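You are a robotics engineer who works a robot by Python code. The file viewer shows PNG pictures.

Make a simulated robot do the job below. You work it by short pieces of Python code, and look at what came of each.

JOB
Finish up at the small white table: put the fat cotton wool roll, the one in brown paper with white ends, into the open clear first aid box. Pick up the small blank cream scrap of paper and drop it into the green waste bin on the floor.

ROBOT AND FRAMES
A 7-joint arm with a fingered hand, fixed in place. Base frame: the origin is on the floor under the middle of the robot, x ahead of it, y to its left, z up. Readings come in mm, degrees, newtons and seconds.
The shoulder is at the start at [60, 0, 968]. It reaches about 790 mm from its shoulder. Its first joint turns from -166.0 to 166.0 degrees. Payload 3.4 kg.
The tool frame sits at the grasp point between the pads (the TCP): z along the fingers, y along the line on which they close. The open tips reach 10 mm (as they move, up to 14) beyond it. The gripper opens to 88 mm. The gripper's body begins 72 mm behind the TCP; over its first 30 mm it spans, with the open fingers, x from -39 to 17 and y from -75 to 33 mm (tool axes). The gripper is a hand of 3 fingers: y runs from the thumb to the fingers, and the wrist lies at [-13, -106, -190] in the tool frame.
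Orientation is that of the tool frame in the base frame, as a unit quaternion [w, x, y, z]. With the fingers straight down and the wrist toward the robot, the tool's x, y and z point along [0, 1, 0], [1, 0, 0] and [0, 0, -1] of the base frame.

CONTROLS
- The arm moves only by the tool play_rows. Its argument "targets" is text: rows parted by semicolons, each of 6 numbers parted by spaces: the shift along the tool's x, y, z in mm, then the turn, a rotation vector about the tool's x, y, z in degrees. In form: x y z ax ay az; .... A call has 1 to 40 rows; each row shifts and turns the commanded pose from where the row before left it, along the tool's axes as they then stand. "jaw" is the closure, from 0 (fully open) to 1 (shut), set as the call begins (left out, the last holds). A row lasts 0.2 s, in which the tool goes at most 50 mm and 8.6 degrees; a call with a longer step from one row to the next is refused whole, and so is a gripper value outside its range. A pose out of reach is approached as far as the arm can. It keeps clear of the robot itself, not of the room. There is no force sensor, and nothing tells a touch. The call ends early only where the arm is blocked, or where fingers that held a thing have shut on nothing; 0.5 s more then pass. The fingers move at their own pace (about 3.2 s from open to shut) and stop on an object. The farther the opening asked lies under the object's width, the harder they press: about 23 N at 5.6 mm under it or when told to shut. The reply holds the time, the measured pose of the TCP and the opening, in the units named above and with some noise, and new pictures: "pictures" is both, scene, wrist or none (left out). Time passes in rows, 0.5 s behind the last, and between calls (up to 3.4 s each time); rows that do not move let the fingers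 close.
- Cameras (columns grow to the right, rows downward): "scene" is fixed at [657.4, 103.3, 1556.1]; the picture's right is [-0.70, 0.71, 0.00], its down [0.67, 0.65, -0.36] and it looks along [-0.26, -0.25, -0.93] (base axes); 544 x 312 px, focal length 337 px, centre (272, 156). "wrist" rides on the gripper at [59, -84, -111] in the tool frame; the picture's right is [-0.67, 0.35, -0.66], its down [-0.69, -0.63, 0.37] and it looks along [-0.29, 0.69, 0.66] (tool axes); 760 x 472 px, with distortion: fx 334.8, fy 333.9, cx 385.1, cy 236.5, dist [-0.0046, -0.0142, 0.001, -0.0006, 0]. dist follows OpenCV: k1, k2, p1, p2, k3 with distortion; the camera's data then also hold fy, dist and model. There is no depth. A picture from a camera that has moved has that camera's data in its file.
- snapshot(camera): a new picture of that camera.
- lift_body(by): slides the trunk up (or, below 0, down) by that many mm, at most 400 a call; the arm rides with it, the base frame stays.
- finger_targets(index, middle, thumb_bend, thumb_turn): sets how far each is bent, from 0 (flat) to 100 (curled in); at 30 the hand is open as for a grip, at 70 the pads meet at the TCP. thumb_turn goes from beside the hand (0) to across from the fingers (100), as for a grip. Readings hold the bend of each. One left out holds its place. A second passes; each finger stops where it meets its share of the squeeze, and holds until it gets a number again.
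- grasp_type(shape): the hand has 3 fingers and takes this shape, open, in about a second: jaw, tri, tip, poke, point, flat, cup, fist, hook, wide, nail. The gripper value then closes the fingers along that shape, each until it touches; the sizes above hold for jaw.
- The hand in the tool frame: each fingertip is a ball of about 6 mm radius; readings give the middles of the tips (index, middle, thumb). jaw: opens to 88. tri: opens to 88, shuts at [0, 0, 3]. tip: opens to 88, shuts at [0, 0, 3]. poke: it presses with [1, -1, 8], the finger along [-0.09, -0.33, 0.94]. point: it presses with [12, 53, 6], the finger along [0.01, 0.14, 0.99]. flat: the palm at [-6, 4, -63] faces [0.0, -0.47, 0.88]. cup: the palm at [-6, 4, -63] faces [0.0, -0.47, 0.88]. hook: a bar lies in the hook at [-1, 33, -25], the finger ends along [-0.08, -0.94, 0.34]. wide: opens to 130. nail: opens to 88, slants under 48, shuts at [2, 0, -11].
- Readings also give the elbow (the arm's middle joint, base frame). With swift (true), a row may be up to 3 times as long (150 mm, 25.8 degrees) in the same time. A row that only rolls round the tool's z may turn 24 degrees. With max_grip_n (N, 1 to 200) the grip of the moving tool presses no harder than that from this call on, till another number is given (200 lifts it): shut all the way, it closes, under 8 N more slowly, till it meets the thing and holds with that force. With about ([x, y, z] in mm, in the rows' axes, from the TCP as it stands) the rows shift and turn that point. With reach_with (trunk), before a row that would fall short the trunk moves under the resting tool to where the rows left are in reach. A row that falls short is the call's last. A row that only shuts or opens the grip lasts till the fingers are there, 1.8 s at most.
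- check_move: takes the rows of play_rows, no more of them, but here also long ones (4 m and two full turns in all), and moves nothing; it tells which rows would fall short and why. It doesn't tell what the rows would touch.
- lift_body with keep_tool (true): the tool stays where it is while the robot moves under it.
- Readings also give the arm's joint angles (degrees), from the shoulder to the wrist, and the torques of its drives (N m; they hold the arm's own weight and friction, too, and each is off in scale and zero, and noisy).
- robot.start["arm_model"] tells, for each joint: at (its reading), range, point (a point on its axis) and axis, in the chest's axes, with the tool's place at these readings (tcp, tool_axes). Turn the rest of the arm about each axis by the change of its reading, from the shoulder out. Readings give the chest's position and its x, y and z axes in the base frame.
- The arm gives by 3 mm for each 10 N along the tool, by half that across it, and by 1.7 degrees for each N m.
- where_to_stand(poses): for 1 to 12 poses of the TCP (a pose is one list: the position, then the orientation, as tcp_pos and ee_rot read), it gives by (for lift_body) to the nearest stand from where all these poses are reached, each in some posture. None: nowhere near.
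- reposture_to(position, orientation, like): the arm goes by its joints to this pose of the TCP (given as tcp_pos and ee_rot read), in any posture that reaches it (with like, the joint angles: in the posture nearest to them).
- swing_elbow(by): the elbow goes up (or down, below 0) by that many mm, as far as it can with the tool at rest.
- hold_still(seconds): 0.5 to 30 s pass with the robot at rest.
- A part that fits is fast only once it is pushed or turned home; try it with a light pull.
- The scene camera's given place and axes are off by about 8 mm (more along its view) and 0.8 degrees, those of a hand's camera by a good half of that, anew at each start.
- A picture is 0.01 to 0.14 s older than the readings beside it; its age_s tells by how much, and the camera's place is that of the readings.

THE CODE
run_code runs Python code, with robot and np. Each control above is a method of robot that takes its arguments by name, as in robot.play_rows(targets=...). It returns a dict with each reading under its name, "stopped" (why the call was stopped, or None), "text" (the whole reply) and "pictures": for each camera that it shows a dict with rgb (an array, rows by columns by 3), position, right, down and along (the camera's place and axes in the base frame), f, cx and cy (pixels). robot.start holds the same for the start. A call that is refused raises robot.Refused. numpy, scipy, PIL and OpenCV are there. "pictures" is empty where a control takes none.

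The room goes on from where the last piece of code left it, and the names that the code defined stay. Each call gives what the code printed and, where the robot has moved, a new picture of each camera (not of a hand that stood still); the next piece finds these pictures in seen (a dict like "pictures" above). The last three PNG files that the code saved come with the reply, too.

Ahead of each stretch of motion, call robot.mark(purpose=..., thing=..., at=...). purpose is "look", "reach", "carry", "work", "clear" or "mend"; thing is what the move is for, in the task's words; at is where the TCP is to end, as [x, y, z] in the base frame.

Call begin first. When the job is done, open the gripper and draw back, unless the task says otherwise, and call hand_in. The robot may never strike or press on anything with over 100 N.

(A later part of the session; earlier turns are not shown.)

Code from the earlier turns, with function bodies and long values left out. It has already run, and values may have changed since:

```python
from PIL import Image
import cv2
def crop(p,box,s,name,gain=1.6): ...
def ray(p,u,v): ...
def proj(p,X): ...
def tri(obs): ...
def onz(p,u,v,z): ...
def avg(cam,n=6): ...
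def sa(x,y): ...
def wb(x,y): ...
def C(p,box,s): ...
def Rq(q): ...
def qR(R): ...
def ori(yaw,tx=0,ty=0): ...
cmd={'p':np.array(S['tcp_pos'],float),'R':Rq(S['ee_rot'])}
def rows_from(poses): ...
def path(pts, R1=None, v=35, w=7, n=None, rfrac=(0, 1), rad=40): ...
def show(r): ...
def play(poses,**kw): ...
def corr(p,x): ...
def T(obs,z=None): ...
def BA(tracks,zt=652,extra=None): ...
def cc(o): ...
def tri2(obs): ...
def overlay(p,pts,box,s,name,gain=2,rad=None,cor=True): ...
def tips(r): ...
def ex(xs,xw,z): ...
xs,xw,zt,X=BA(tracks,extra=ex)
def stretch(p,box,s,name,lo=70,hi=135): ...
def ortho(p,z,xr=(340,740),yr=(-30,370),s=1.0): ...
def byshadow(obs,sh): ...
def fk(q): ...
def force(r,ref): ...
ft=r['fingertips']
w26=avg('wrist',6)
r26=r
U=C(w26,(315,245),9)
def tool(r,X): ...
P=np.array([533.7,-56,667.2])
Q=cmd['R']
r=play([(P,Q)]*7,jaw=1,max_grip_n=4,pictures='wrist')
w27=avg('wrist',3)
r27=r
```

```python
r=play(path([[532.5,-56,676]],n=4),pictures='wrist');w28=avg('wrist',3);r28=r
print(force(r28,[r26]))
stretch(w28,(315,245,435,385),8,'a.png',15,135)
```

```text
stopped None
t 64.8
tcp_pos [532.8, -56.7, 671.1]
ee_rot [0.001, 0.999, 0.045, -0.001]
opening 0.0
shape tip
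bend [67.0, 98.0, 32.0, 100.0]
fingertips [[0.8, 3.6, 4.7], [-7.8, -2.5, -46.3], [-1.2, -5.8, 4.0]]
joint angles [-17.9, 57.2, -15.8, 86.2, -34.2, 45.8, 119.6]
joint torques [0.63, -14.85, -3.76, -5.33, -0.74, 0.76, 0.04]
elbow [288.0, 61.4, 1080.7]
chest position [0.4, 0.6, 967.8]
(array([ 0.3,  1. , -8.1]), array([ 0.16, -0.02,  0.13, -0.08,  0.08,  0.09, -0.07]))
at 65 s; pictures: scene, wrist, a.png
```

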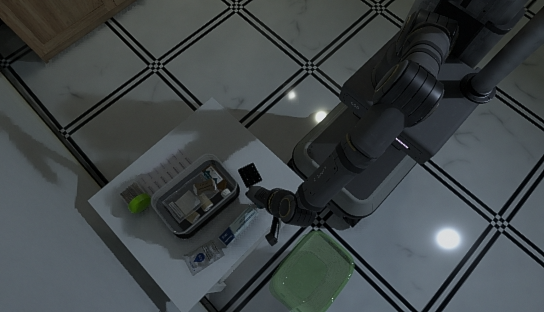

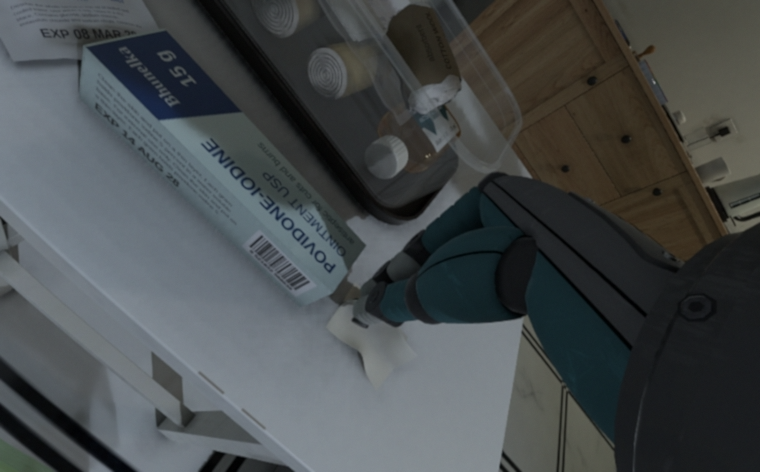

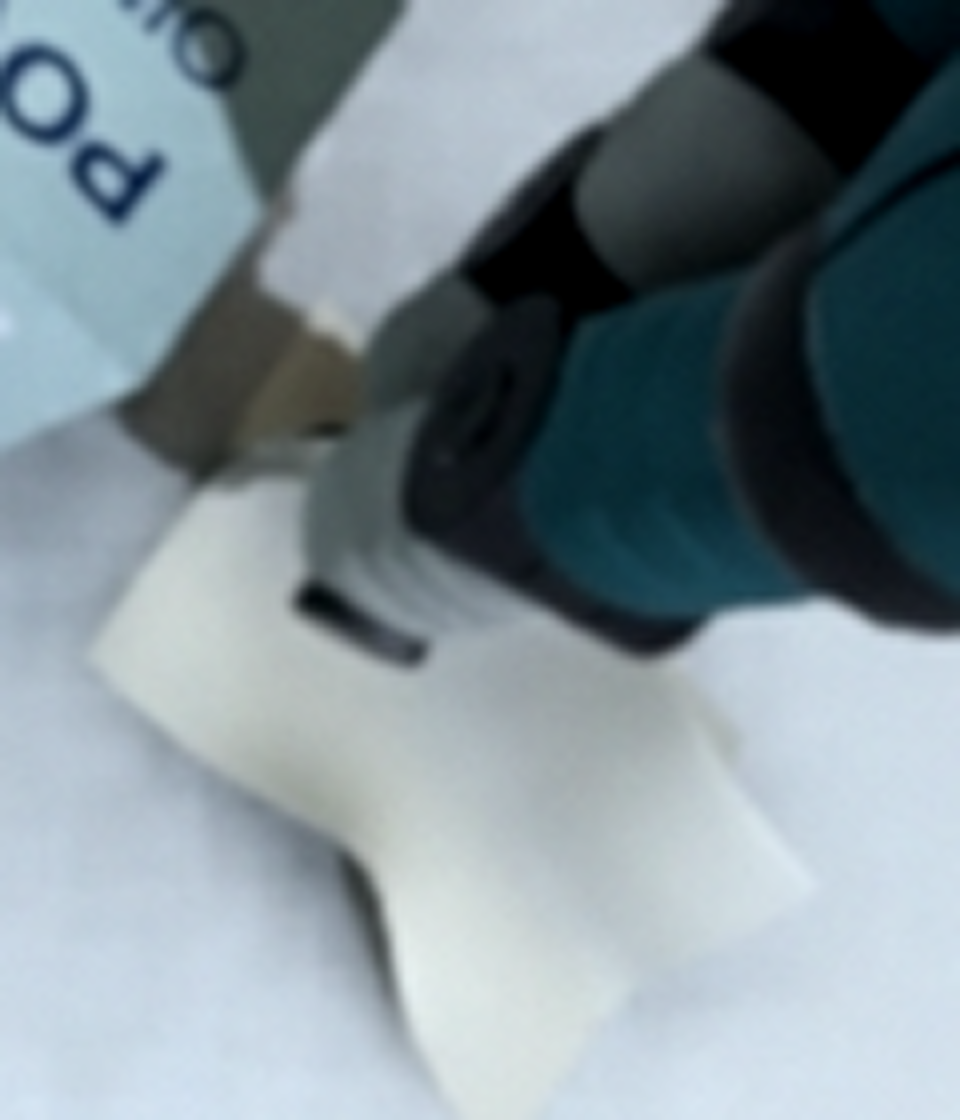

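```python
for i in range(2):
    r=robot.hold_still(seconds=0.6);print(r['t'],r['tcp_pos'],r['bend'],r['fingertips'],force(r,[r26]))
w29=avg('wrist',4);r29=r
stretch(w29,(305,245,435,395),8,'a.png',15,135)
```

```text
65.5 [533.6, -57.0, 675.7] [70.0, 98.0, 24.0, 100.0] [[2.3, 1.2, 2.9], [-7.8, -2.5, -46.3], [-3.4, -5.1, 3.9]] (array([ 0.7, -0. , -0.4]), array([ 0.04, -0.06,  0.02,  0.09, -0.02, -0.12, -0.  ]))
66.2 [532.5, -56.5, 675.3] [70.0, 94.0, 70.0, 100.0] [[2.2, 2.2, 2.7], [-8.9, -2.6, -41.3], [-1.7, -4.5, 3.7]] (array([ 0.8, -0.4, -2.4]), array([ 0.43, -0.19,  0.37,  0.07,  0.04, -0.11,  0.01]))
at 67 s; pictures: scene, wrist, a.png
```

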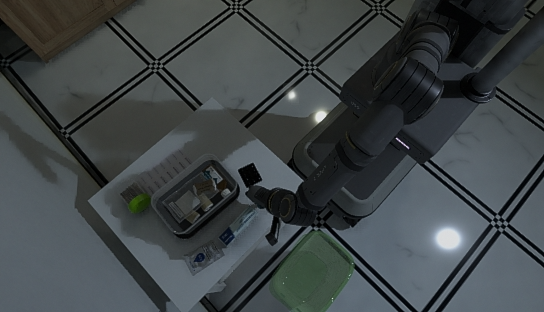

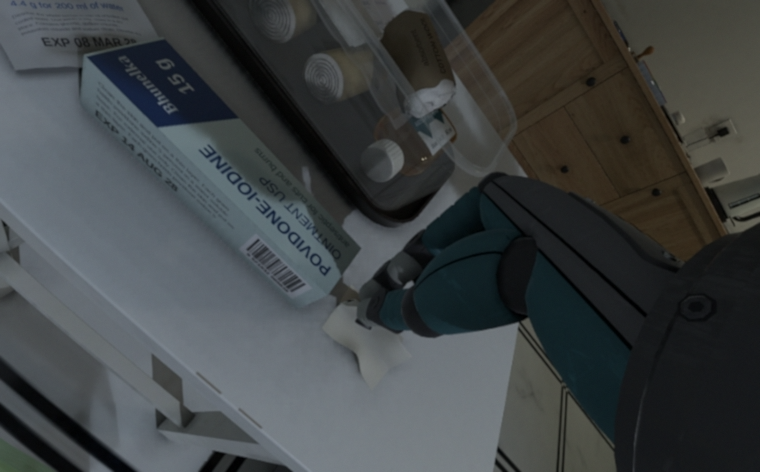

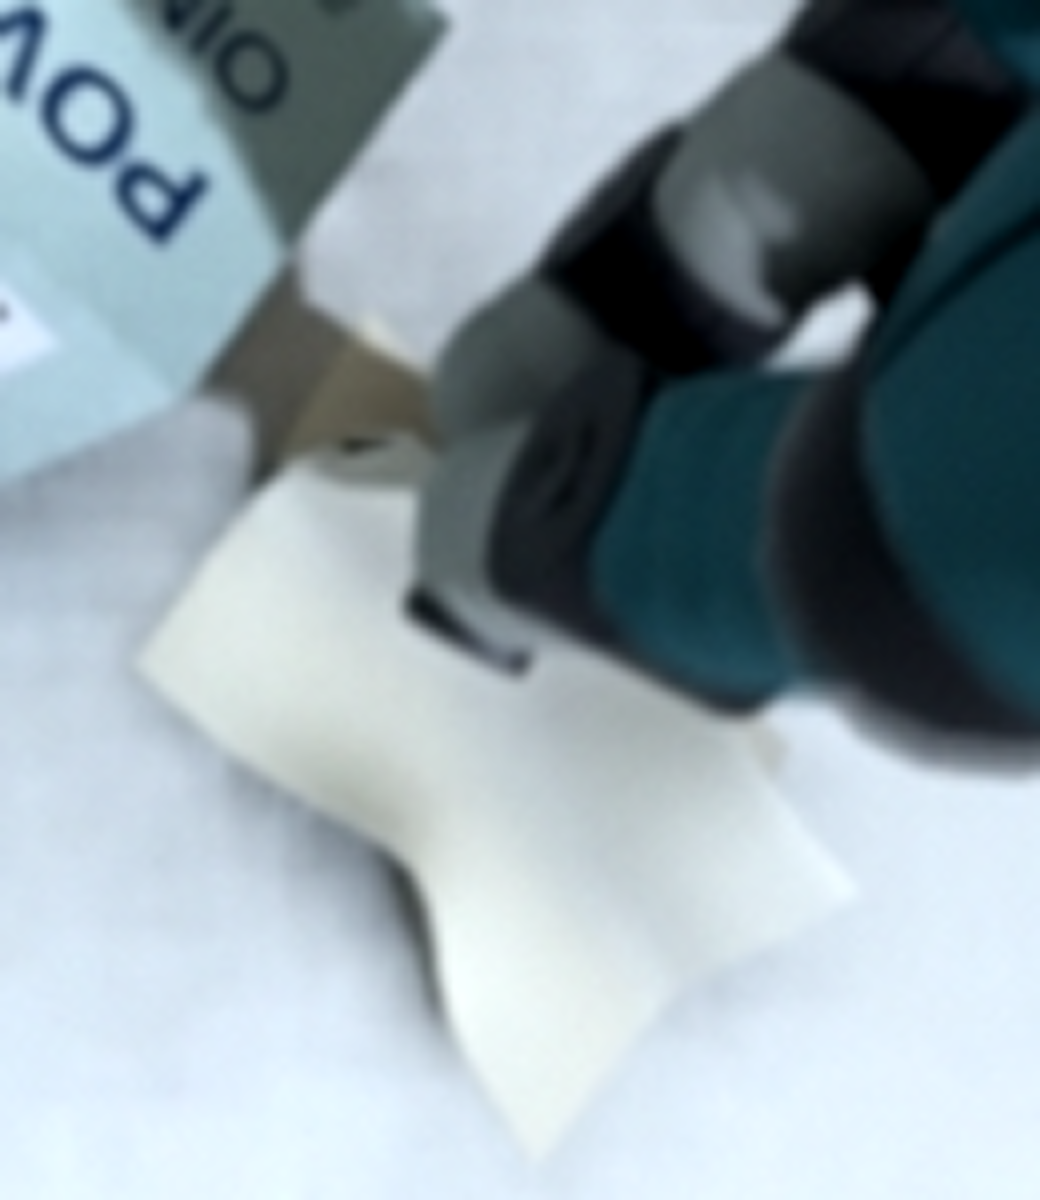

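```python
def ortho2(p,z,xr,yr,s,lo=15,hi=135):
    q=corr(p,xw)
    xs_,ys_=np.meshgrid(np.arange(xr[0],xr[1],1/s),np.arange(yr[1],yr[0],-1/s))
    d=np.stack([xs_,ys_,np.full_like(xs_,z)],-1)-q['position']
    a=d@q['along'];x=d@q['right']/a;y=d@q['down']/a
    r2_=x*x+y*y;k=1+q['dist'][0]*r2_+q['dist'][1]*r2_**2;x=x*k;y=y*k
    im=cv2.remap(p['rgb'].astype(np.float32),(q['cx']+q['f']*x).astype(np.float32),(q['cy']+q['fy']*y).astype(np.float32),cv2.INTER_CUBIC)
    im=np.clip((im-lo)/(hi-lo)*255,0,255).astype(np.uint8)
    for X_,Y_ in [(493,-38),(533,-40),(536,-69.5),(550.5,-38.3),(492,-72)]:
        cv2.circle(im,(int((X_-xr[0])*s),int((yr[1]-Y_)*s)),3,(255,0,0),1)
    return im
ims=[]
for n in ['w8','w9','w10','w11','w17','w19','w20','w23','w25','w27','w28','w29']:
    im=ortho2(globals()[n],651,(478,558),(-95,-22),4.5).copy();cv2.putText(im,n,(5,20),0,.7,(255,255,0),2);ims.append(im)
Image.fromarray(np.vstack([np.hstack(ims[i:i+4]) for i in (0,4,8)])).save('a.png')
stretch(w29,(0,150,560,472),2.5,'b.png',60,125)
```

```text
at 67 s; pictures: a.png, b.png
```

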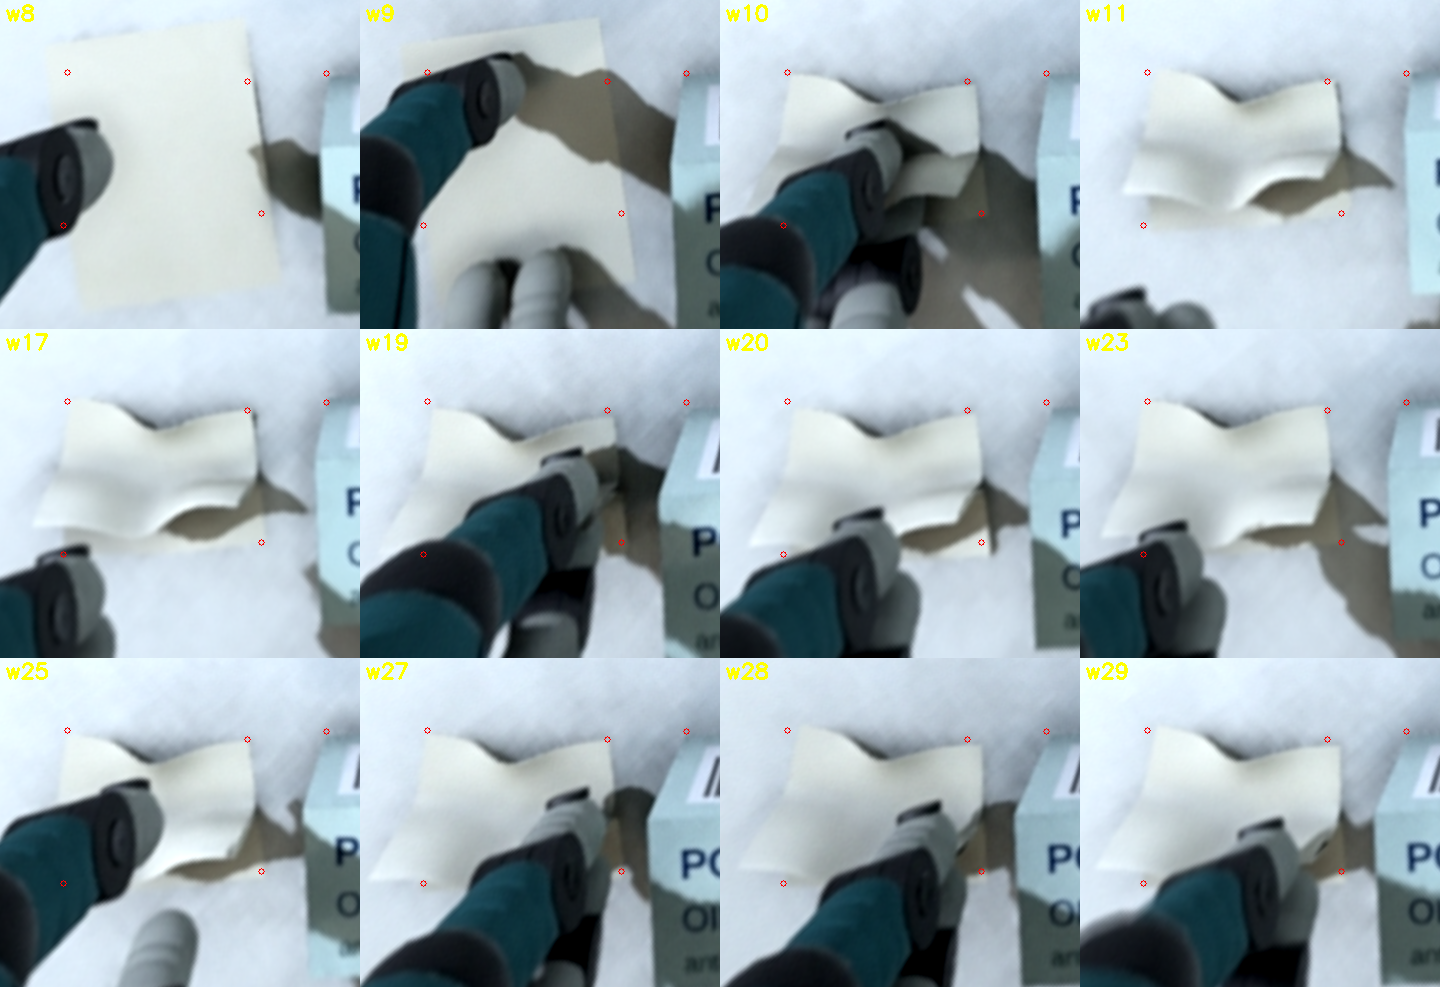

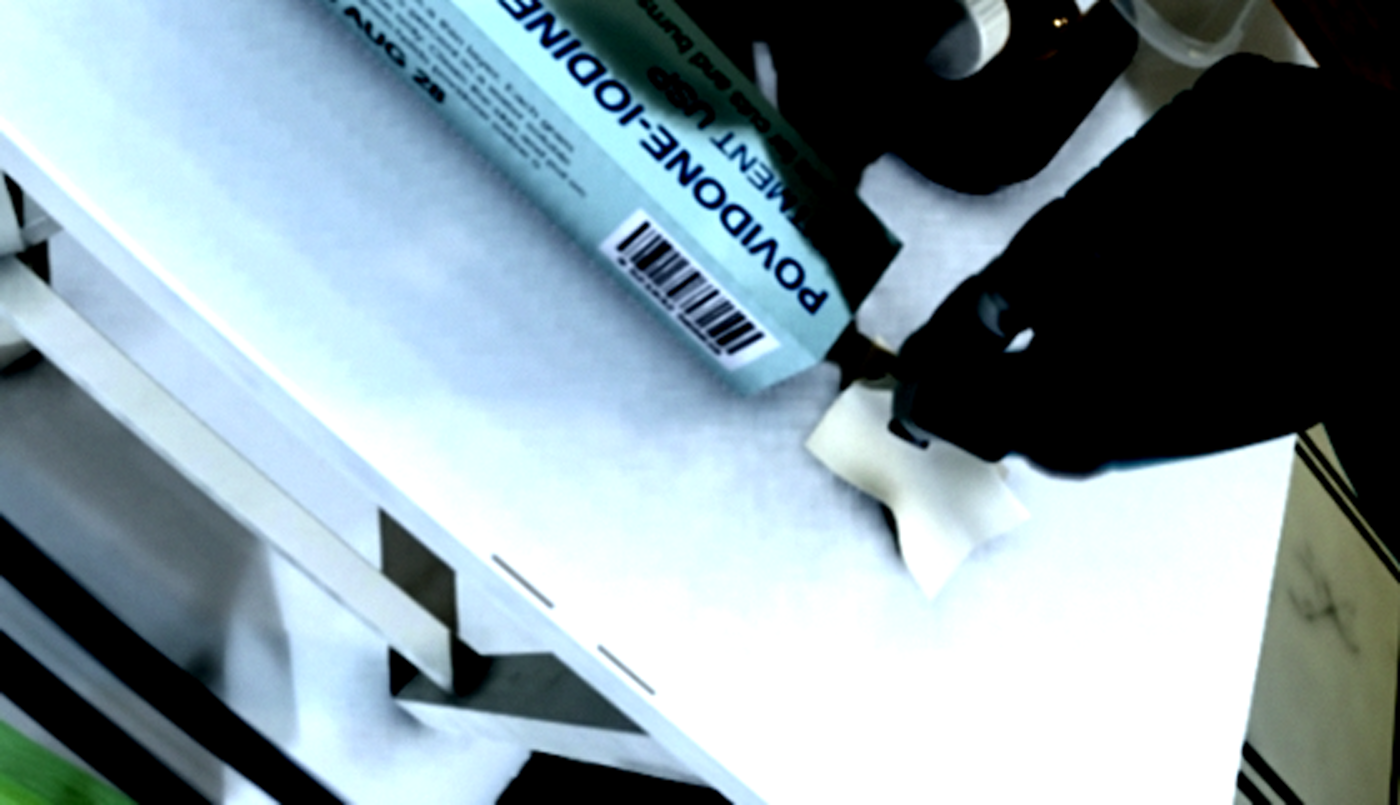

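```python
robot.mark(purpose='mend',thing='blank cream scrap of paper',at=[528,-42,664])
r=play([(np.array([529,-56.5,676]),Q)]*3,jaw=0.78,max_grip_n=10)
ft=r['fingertips']
if ft[0][1]>12 and ft[2][1]<-12:
    r=play(path([[528.5,-54,664],[528,-42,664]],n=6,rad=5),pictures='wrist')
w30=avg('wrist',4);r30=r
print(force(r30,[r26]))
stretch(w30,(305,235,445,395),7,'a.png',15,135)
Image.fromarray(np.hstack([ortho2(w,651,(478,558),(-95,-15),6) for w in (w29,w30)])).save('b.png')
```

```text
stopped None
t 67.6
tcp_pos [528.4, -57.7, 675.3]
ee_rot [0.001, 0.999, 0.045, 0.0]
opening 19.9
shape tip
bend [60.0, 93.0, 61.0, 100.0]
fingertips [[-0.2, 16.4, 2.8], [-8.1, -3.2, -39.5], [0.0, -16.4, 3.4]]
joint angles [-17.2, 56.0, -14.6, 87.5, -36.0, 46.0, 120.9]
joint torques [0.13, -11.77, -1.79, -3.77, -0.27, 0.17, 0.02]
elbow [287.9, 64.5, 1086.2]
chest position [-0.3, 1.2, 968.5]
stopped None
t 69.4
tcp_pos [529.4, -43.4, 663.9]
ee_rot [0.002, 0.999, 0.044, 0.0]
opening 20.4
shape tip
bend [57.0, 93.0, 61.0, 100.0]
fingertips [[0.2, 18.6, 3.4], [-8.1, -3.2, -39.5], [-0.7, -16.5, 2.5]]
joint angles [-18.7, 57.9, -14.4, 86.4, -35.5, 46.3, 122.6]
joint torques [-1.56, -11.41, 0.43, -4.32, 0.25, -0.4, 0.0]
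elbow [288.7, 68.0, 1079.2]
chest position [-0.3, 0.9, 968.5]
(array([-0.8, -3.9,  1.8]), array([ 0.33, -0.05,  0.31, -0.12,  0.02,  0.16, -0.03]))
at 69 s; pictures: scene, wrist, a.png, b.png
```

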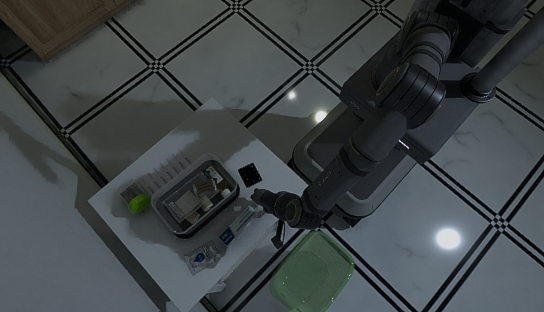

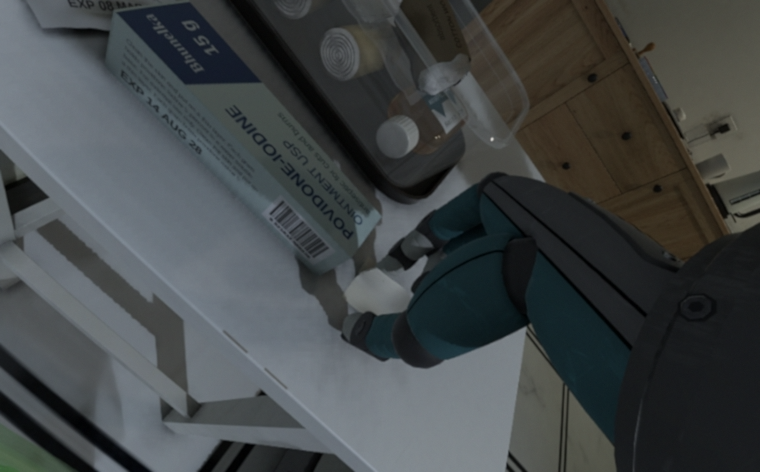

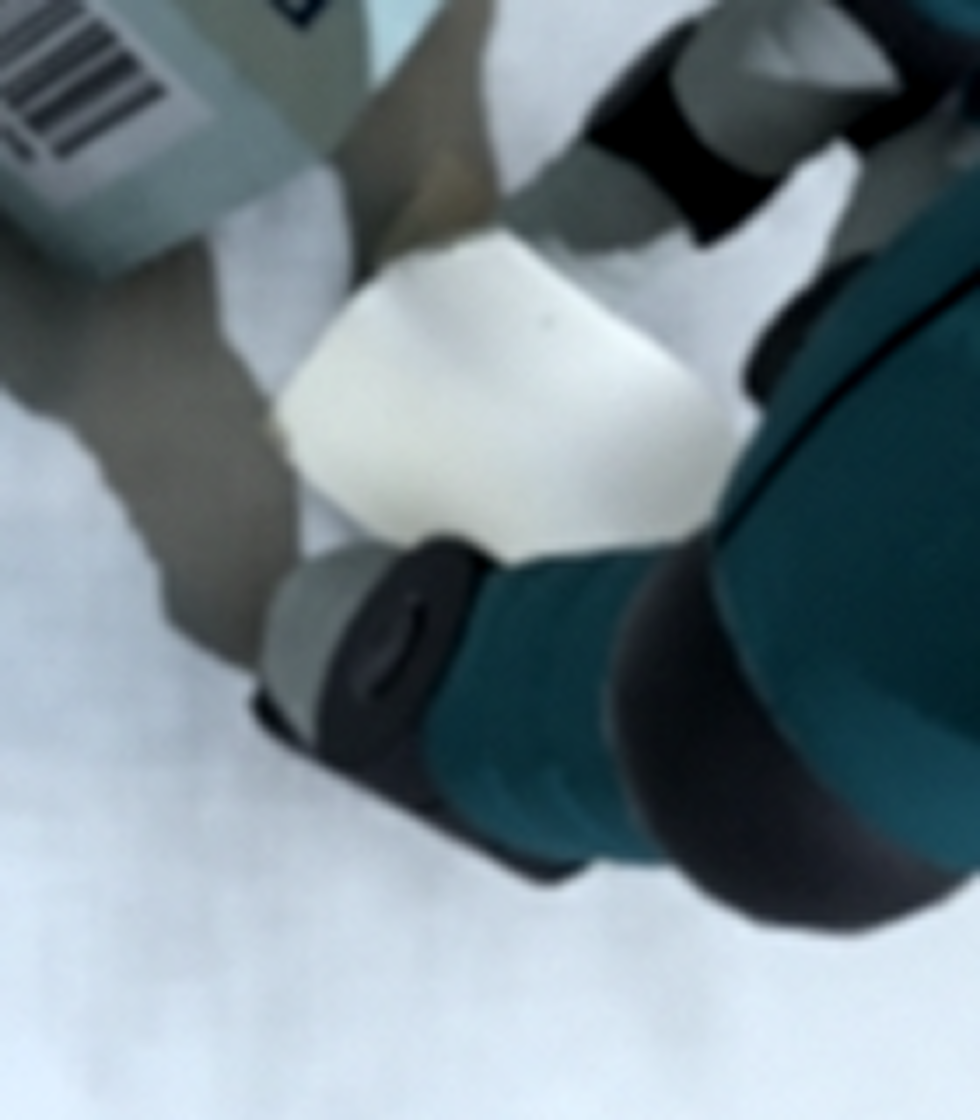

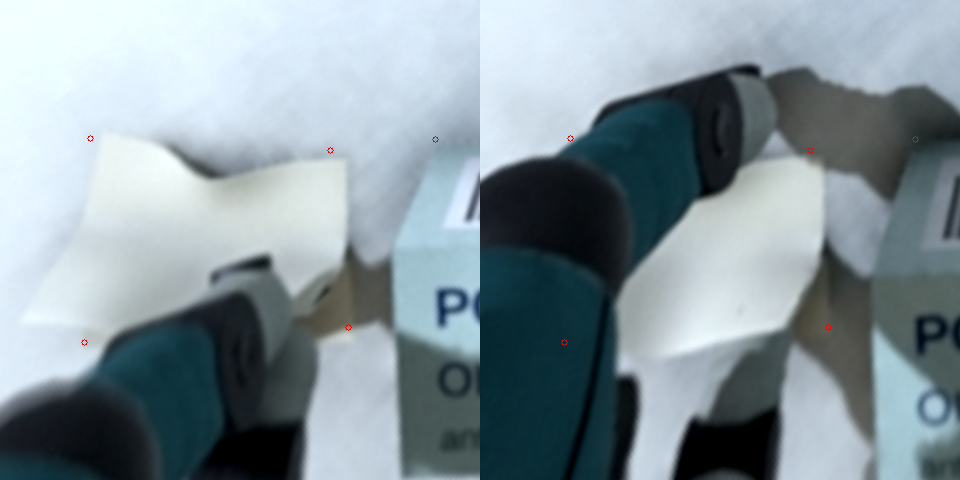

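```python
for i in range(2):
    r=robot.hold_still(seconds=1.0);print(r['t'],r['tcp_pos'],r['bend'],r['fingertips'],force(r,[r26]))
w31=avg('wrist',4);r31=r
stretch(w31,(305,235,445,395),7,'a.png',15,135)
```

```text
70.4 [527.7, -45.7, 664.4] [58.0, 93.0, 61.0, 100.0] [[-0.5, 17.5, 4.1], [-8.1, -3.2, -39.5], [-0.7, -16.5, 2.5]] (array([ 0.5, -6.8,  0. ]), array([ 0.46, -0.16,  0.42,  0.01, -0.04, -0.01,  0.  ]))
71.4 [527.1, -46.4, 663.8] [59.0, 93.0, 61.0, 100.0] [[-0.1, 18.0, 4.5], [-8.1, -3.2, -39.5], [-0.7, -16.5, 2.5]] (array([ 1.9, -8.3, -0.9]), array([ 0.26, -0.16,  0.22,  0.14, -0.06, -0.18,  0.03]))
at 71 s; pictures: scene, wrist, a.png
```

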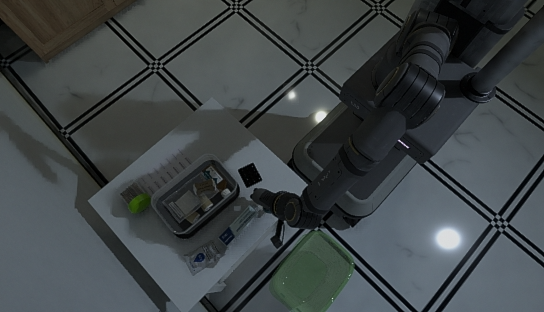

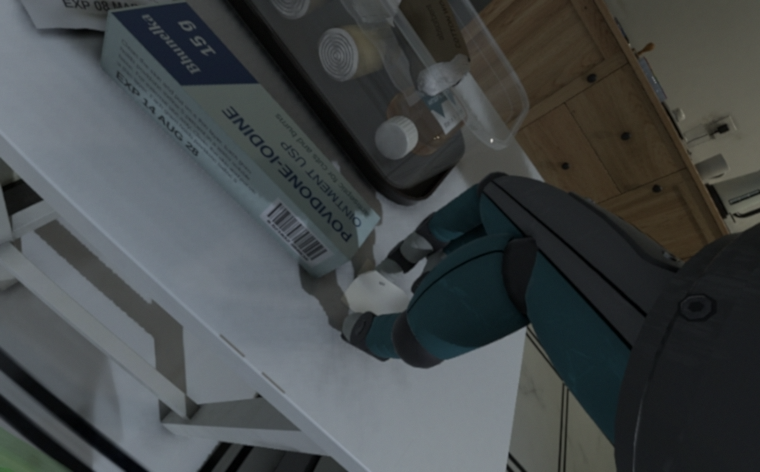

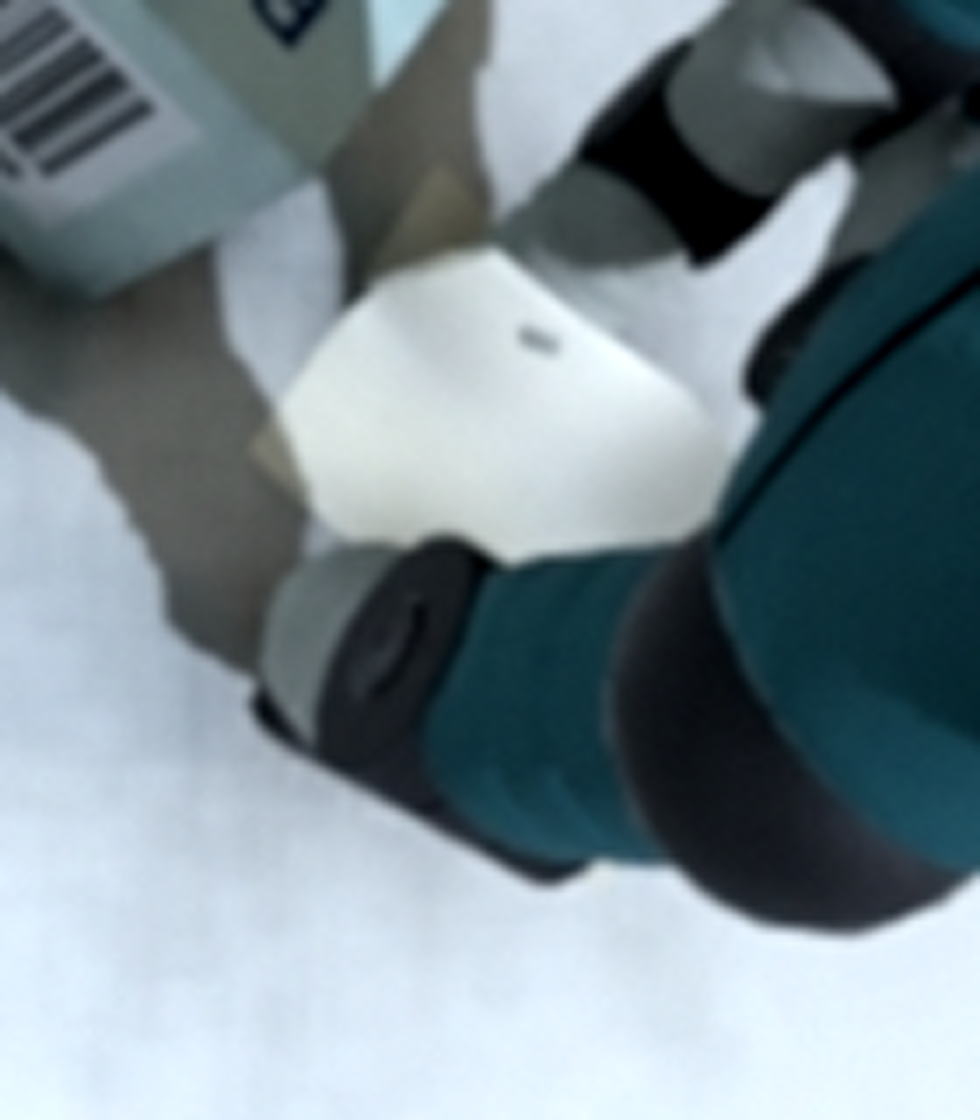

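```python
robot.mark(purpose='mend',thing='blank cream scrap of paper',at=[521,-57.5,658])
r=play(path([[521,-57.3,664]],n=3),pictures='wrist');w32=avg('wrist',4);r32=r
print(force(r32,[r26]))
stretch(w32,(305,235,445,395),7,'a.png',15,135)
Image.fromarray(np.hstack([ortho2(w,651,(478,558),(-95,-15),6) for w in (w29,w32)])).save('b.png')
```

```text
stopped None
t 72.6
tcp_pos [521.9, -58.8, 663.6]
ee_rot [0.001, 0.999, 0.044, 0.0]
opening 17.3
shape tip
bend [70.0, 93.0, 62.0, 100.0]
fingertips [[1.0, 7.7, 0.9], [-8.1, -3.2, -39.5], [-0.7, -16.5, 2.5]]
joint angles [-17.9, 56.9, -15.4, 89.1, -36.2, 43.9, 122.4]
joint torques [0.34, -12.19, -1.8, -3.02, -0.12, 0.33, 0.01]
elbow [288.4, 63.1, 1081.3]
chest position [0.5, -0.6, 968.1]
(array([ 2.6, -0.5, -2.6]), array([ 0.44, -0.27,  0.32,  0.22,  0.04, -0.33,  0.02]))
at 73 s; pictures: scene, wrist, a.png, b.png
```

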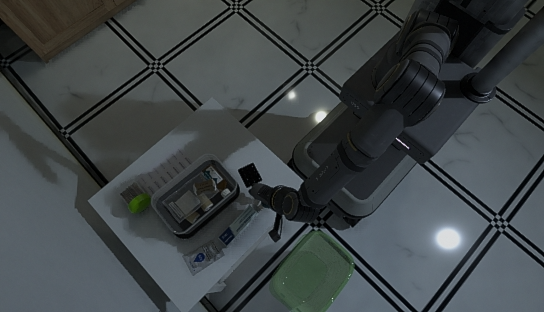

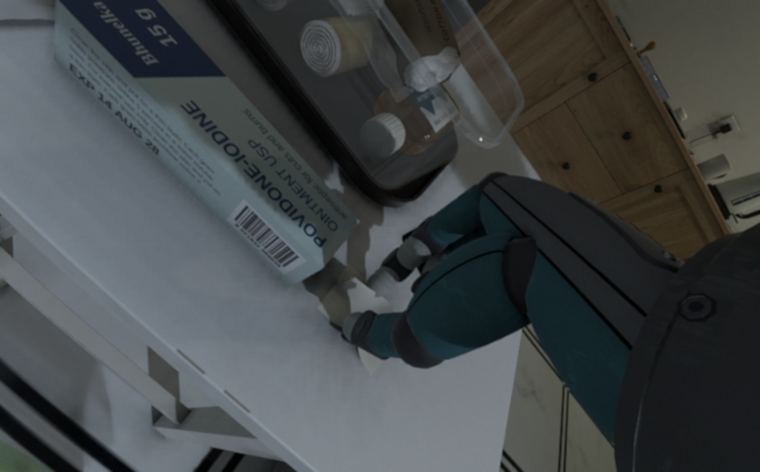

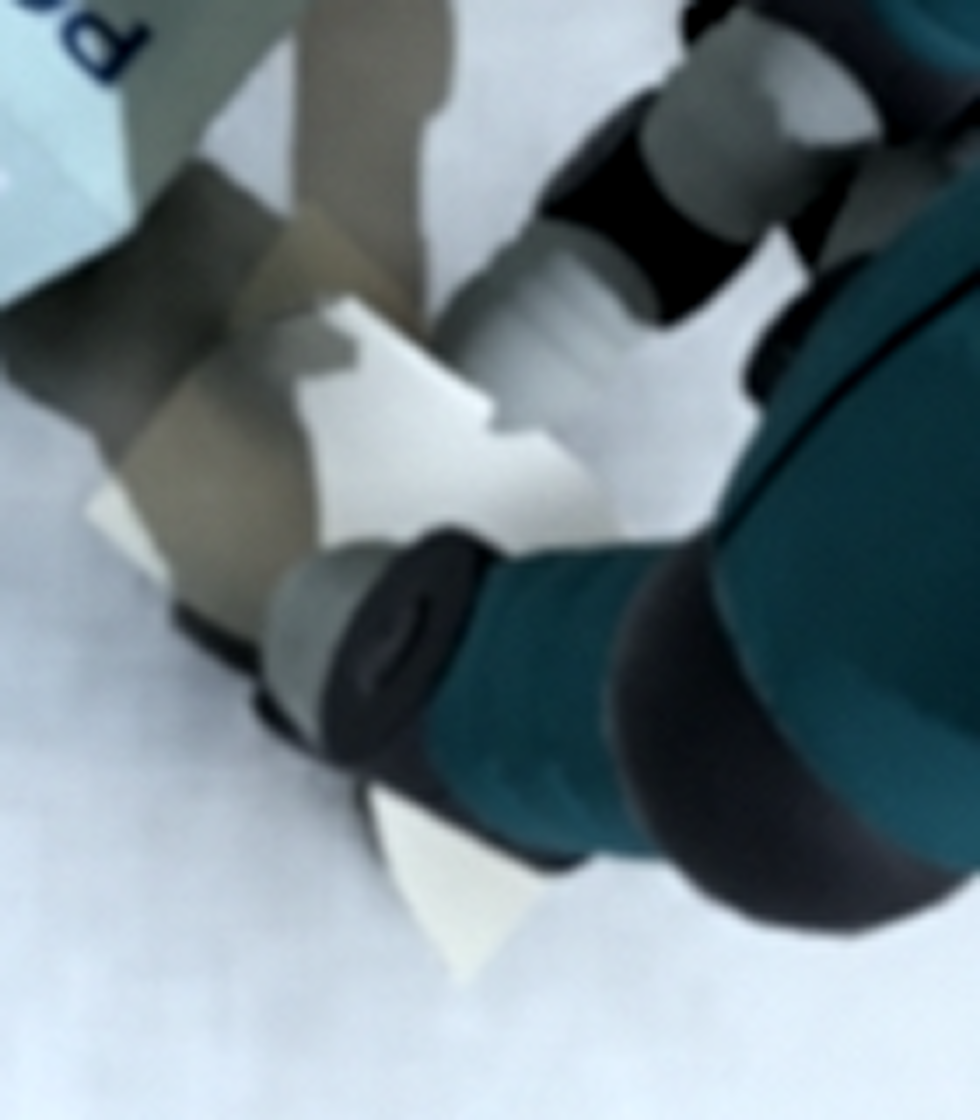

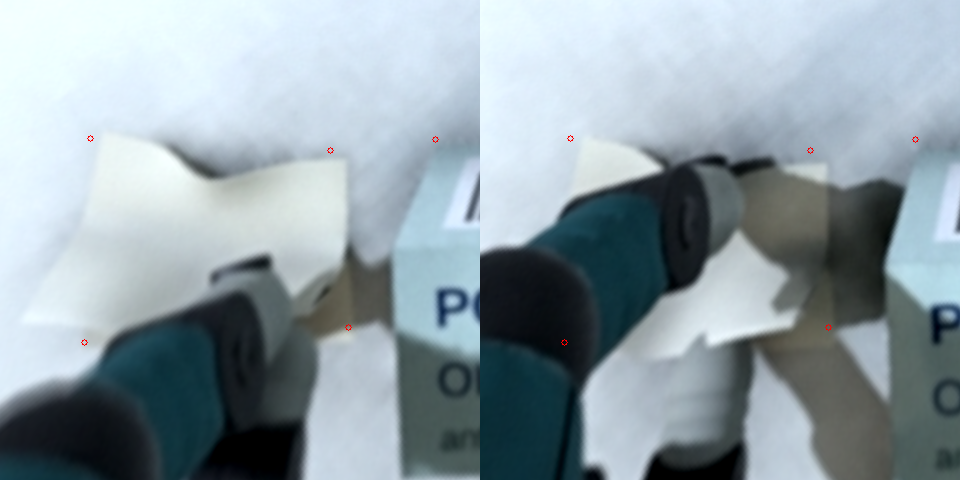

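```python
P1=np.array([521,-57.3,664.])
r=play([(P1,Q)]*2+[(P1-[0,0,3],Q),(P1-[0,0,6],Q),(P1-[0,0,8],Q)],jaw=0.91,max_grip_n=15,pictures='wrist');w33=avg('wrist',4);r33=r
print(force(r33,[r26]))
stretch(w33,(305,235,445,395),7,'a.png',15,135)
```

```text
stopped None
t 74.8
tcp_pos [521.0, -57.4, 660.1]
ee_rot [0.002, 0.999, 0.044, 0.001]
opening 7.2
shape tip
bend [70.0, 97.0, 67.0, 100.0]
fingertips [[1.5, 6.2, 2.9], [-6.4, -3.4, -45.2], [0.0, -6.2, 0.9]]
joint angles [-18.1, 57.7, -15.5, 88.8, -36.2, 43.4, 122.9]
joint torques [-0.41, -7.87, -0.12, -1.5, 0.33, -0.44, -0.01]
elbow [286.7, 63.5, 1082.1]
chest position [-0.8, 1.6, 967.1]
(array([ 1.1, -1. ,  8.4]), array([ 0.  , -0.1 , -0.01,  0.19, -0.12, -0.25,  0.05]))
at 75 s; pictures: scene, wrist, a.png
```

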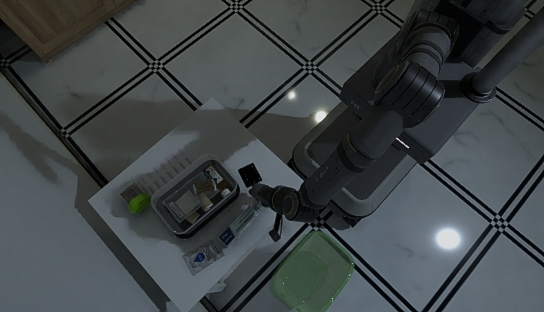

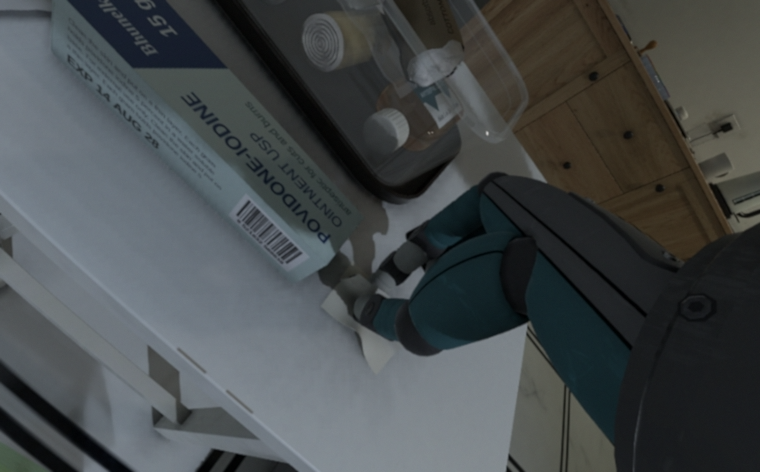

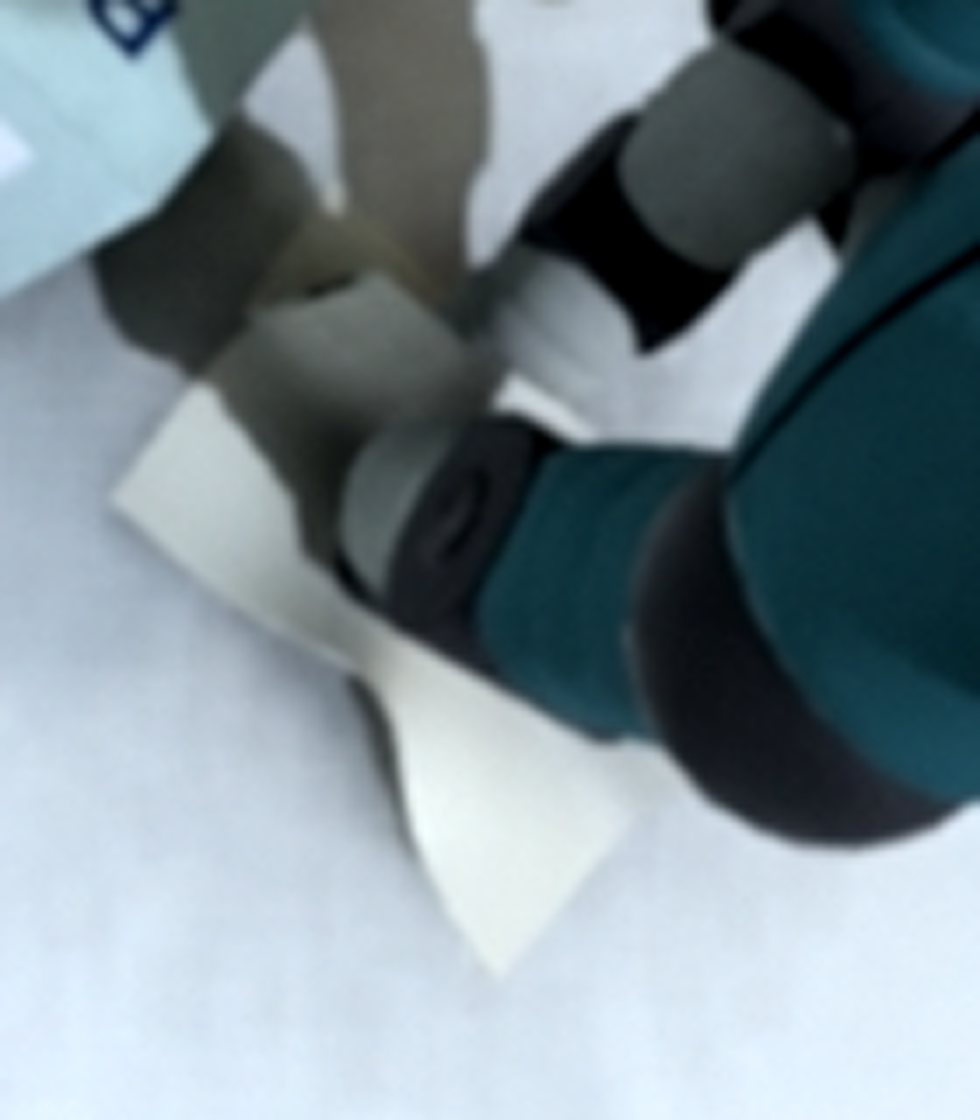

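```python
r=play([(cmd['p'],Q)]*4,jaw=0.78,pictures='wrist');w34=avg('wrist',4);r34=r
print(force(r34,[r26]))
stretch(w34,(305,235,445,395),7,'a.png',15,135)
Image.fromarray(np.hstack([ortho2(w,651,(478,558),(-95,-15),6) for w in (w33,w34)])).save('b.png')
```

```text
stopped None
t 76.8
tcp_pos [521.6, -62.1, 661.4]
ee_rot [0.005, 0.999, 0.043, 0.002]
opening 17.5
shape tip
bend [59.0, 93.0, 62.0, 100.0]
fingertips [[-0.2, 17.0, 4.5], [-7.1, -2.8, -40.2], [-0.3, -12.4, 2.2]]
joint angles [-18.0, 57.7, -15.9, 88.8, -36.4, 43.5, 123.0]
joint torques [-3.94, -7.24, 4.59, -1.33, 1.42, -1.17, -0.18]
elbow [289.0, 66.3, 1079.8]
chest position [-0.7, -0.2, 969.2]
(array([ 3. , -9.3, 10.5]), array([ 0.17, -0.12,  0.14,  0.11, -0.06, -0.16,  0.01]))
at 77 s; pictures: scene, wrist, a.png, b.png
```

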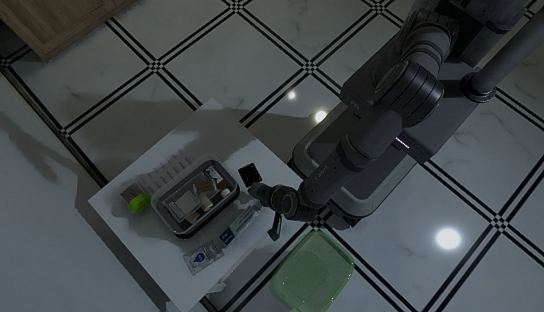

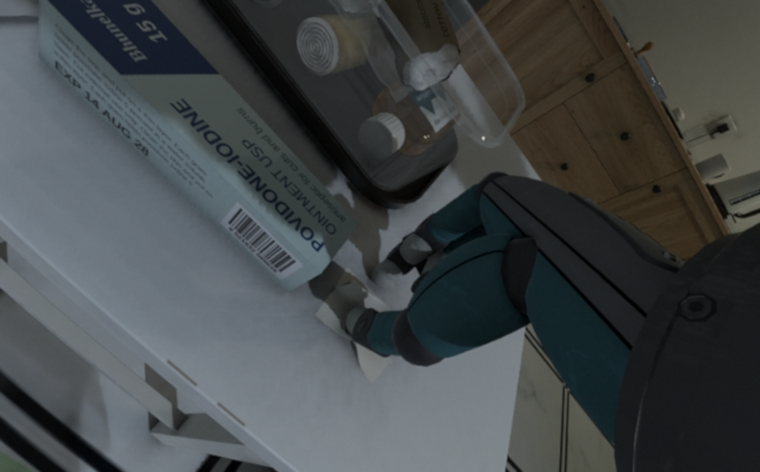

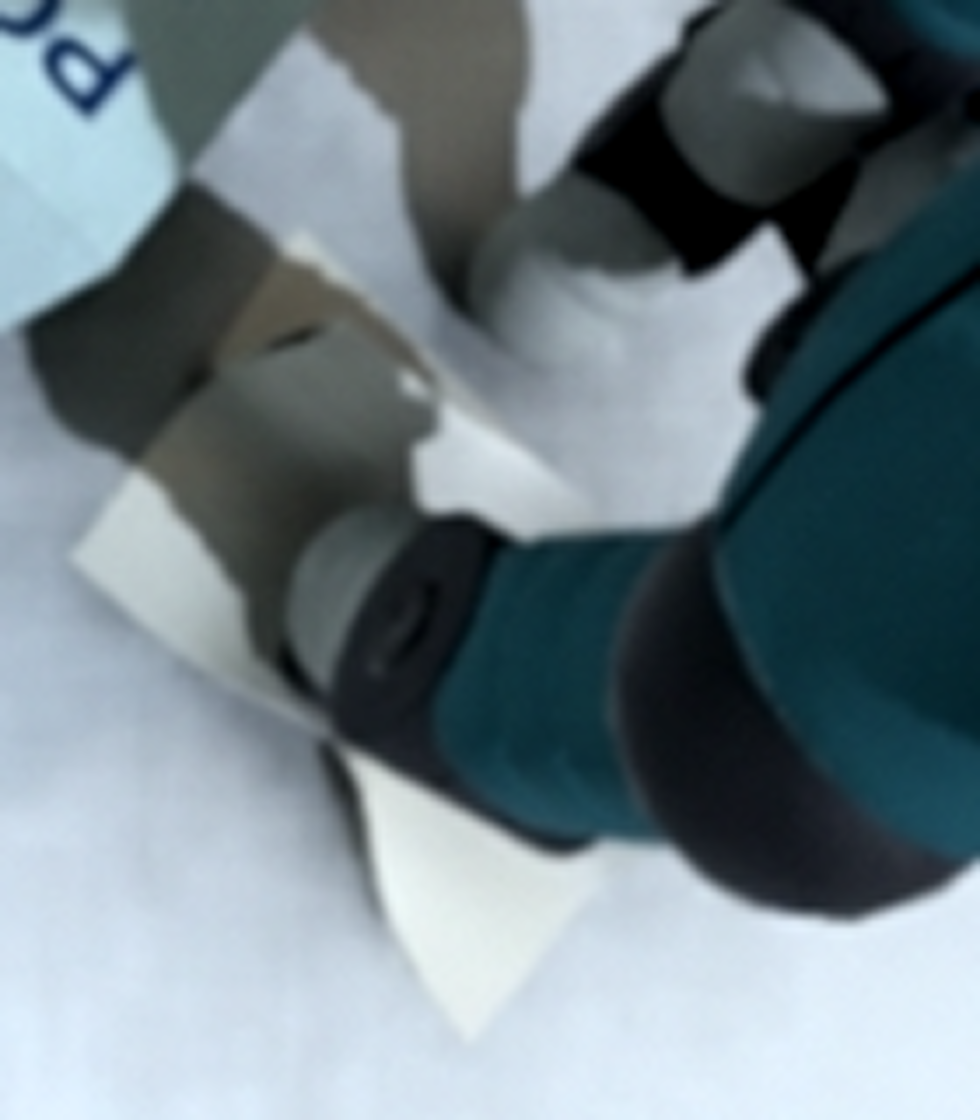

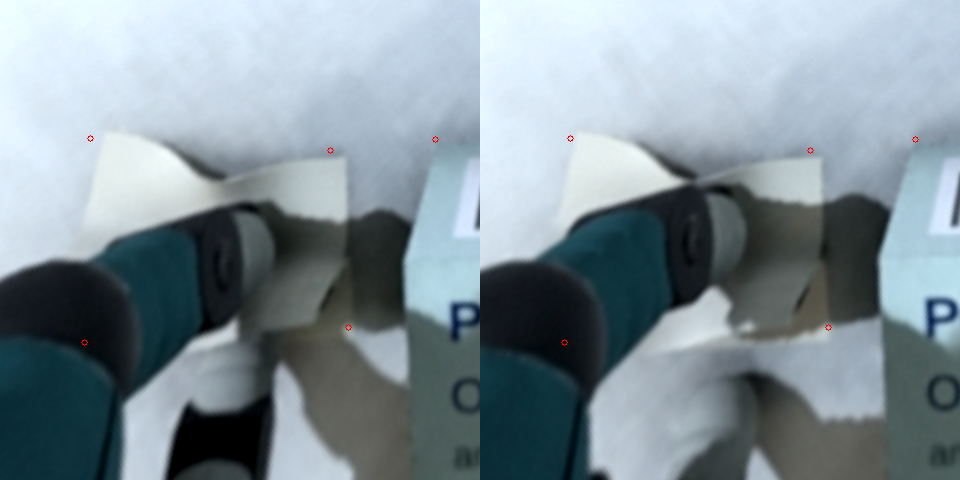

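```python
robot.mark(purpose='mend',thing='blank cream scrap of paper',at=[525,-56.5,680])
r=play(path([[523,-57.5,662.5],[525,-56.5,661.5]],n=3,rad=2))
r=play([(cmd['p'],Q)],jaw=1,max_grip_n=20,pictures='wrist');w35=r['pictures']['wrist']
print(force(r,[r26]))
out=[]
for k in range(3):
    r=robot.play_rows(targets=rows_from([(cmd['p']+[0,0,2.5],Q),(cmd['p']+[0,0,5],Q)]),pictures='wrist');cmd['p']=cmd['p']+[0,0,5]
    F=force(r,[r26])[0];print(r['t'],r['stopped'],r['tcp_pos'],r['bend'],r['fingertips'],F);out.append(r['pictures']['wrist'])
    if r['stopped']: cmd['p']=np.array(r['tcp_pos']);cmd['R']=Rq(r['ee_rot']);break
    if np.linalg.norm(F)>24: break
Image.fromarray(np.hstack([ortho2(w,651,(478,558),(-95,-15),4.5) for w in [w35]+out])).save('b.png')
stretch(out[-1],(305,235,445,395),7,'a.png',15,135)
```

```text
stopped None
t 78.0
tcp_pos [525.7, -57.4, 662.1]
ee_rot [0.001, 0.999, 0.045, -0.001]
opening 27.8
shape tip
bend [60.0, 93.0, 53.0, 100.0]
fingertips [[0.4, 15.8, 4.7], [-7.1, -2.8, -40.2], [-0.8, -28.9, 2.6]]
joint angles [-17.8, 57.7, -15.2, 87.7, -35.8, 44.4, 121.9]
joint torques [-0.22, -11.52, -1.64, -3.37, -0.16, 0.24, 0.03]
elbow [290.4, 67.0, 1078.8]
chest position [0.6, -1.0, 967.9]
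stopped None
t 79.6
tcp_pos [525.4, -57.8, 662.8]
ee_rot [0.003, 0.999, 0.044, -0.001]
opening 0.2
shape tip
bend [67.0, 97.0, 68.0, 100.0]
fingertips [[0.8, 4.6, 4.1], [-6.8, -3.2, -45.7], [-0.1, -5.7, 1.7]]
joint angles [-17.7, 57.7, -15.3, 87.7, -35.8, 44.4, 121.9]
joint torques [-1.56, -11.2, -0.02, -3.19, 0.16, -0.2, 0.02]
elbow [290.4, 67.0, 1078.8]
chest position [0.5, -1.4, 968.0]
(array([ 1.7, -3.7,  0.6]), array([ 0.06, -0.09,  0.06,  0.14, -0.13, -0.17,  0.05]))
80.4 None [525.2, -57.9, 663.2] [67.0, 100.0, 68.0, 100.0] [[0.8, 4.6, 4.1], [-6.1, -1.4, -49.7], [-0.1, -5.7, 1.7]] [ 4.3 -4.  -9.3]
81.4 None [524.6, -59.1, 664.7] [67.0, 100.0, 68.0, 100.0] [[1.6, 3.4, 4.3], [-7.5, -1.6, -49.9], [-0.1, -5.7, 1.7]] [  5.5  -4.4 -19.3]
82.0 None [524.3, -58.2, 664.5] [67.0, 100.0, 69.0, 100.0] [[0.1, 6.2, 4.5], [-7.5, -1.6, -49.9], [0.6, -6.6, 1.9]] [  7.   -4.8 -28.6]
at 82 s; pictures: scene, wrist, b.png, a.png
```

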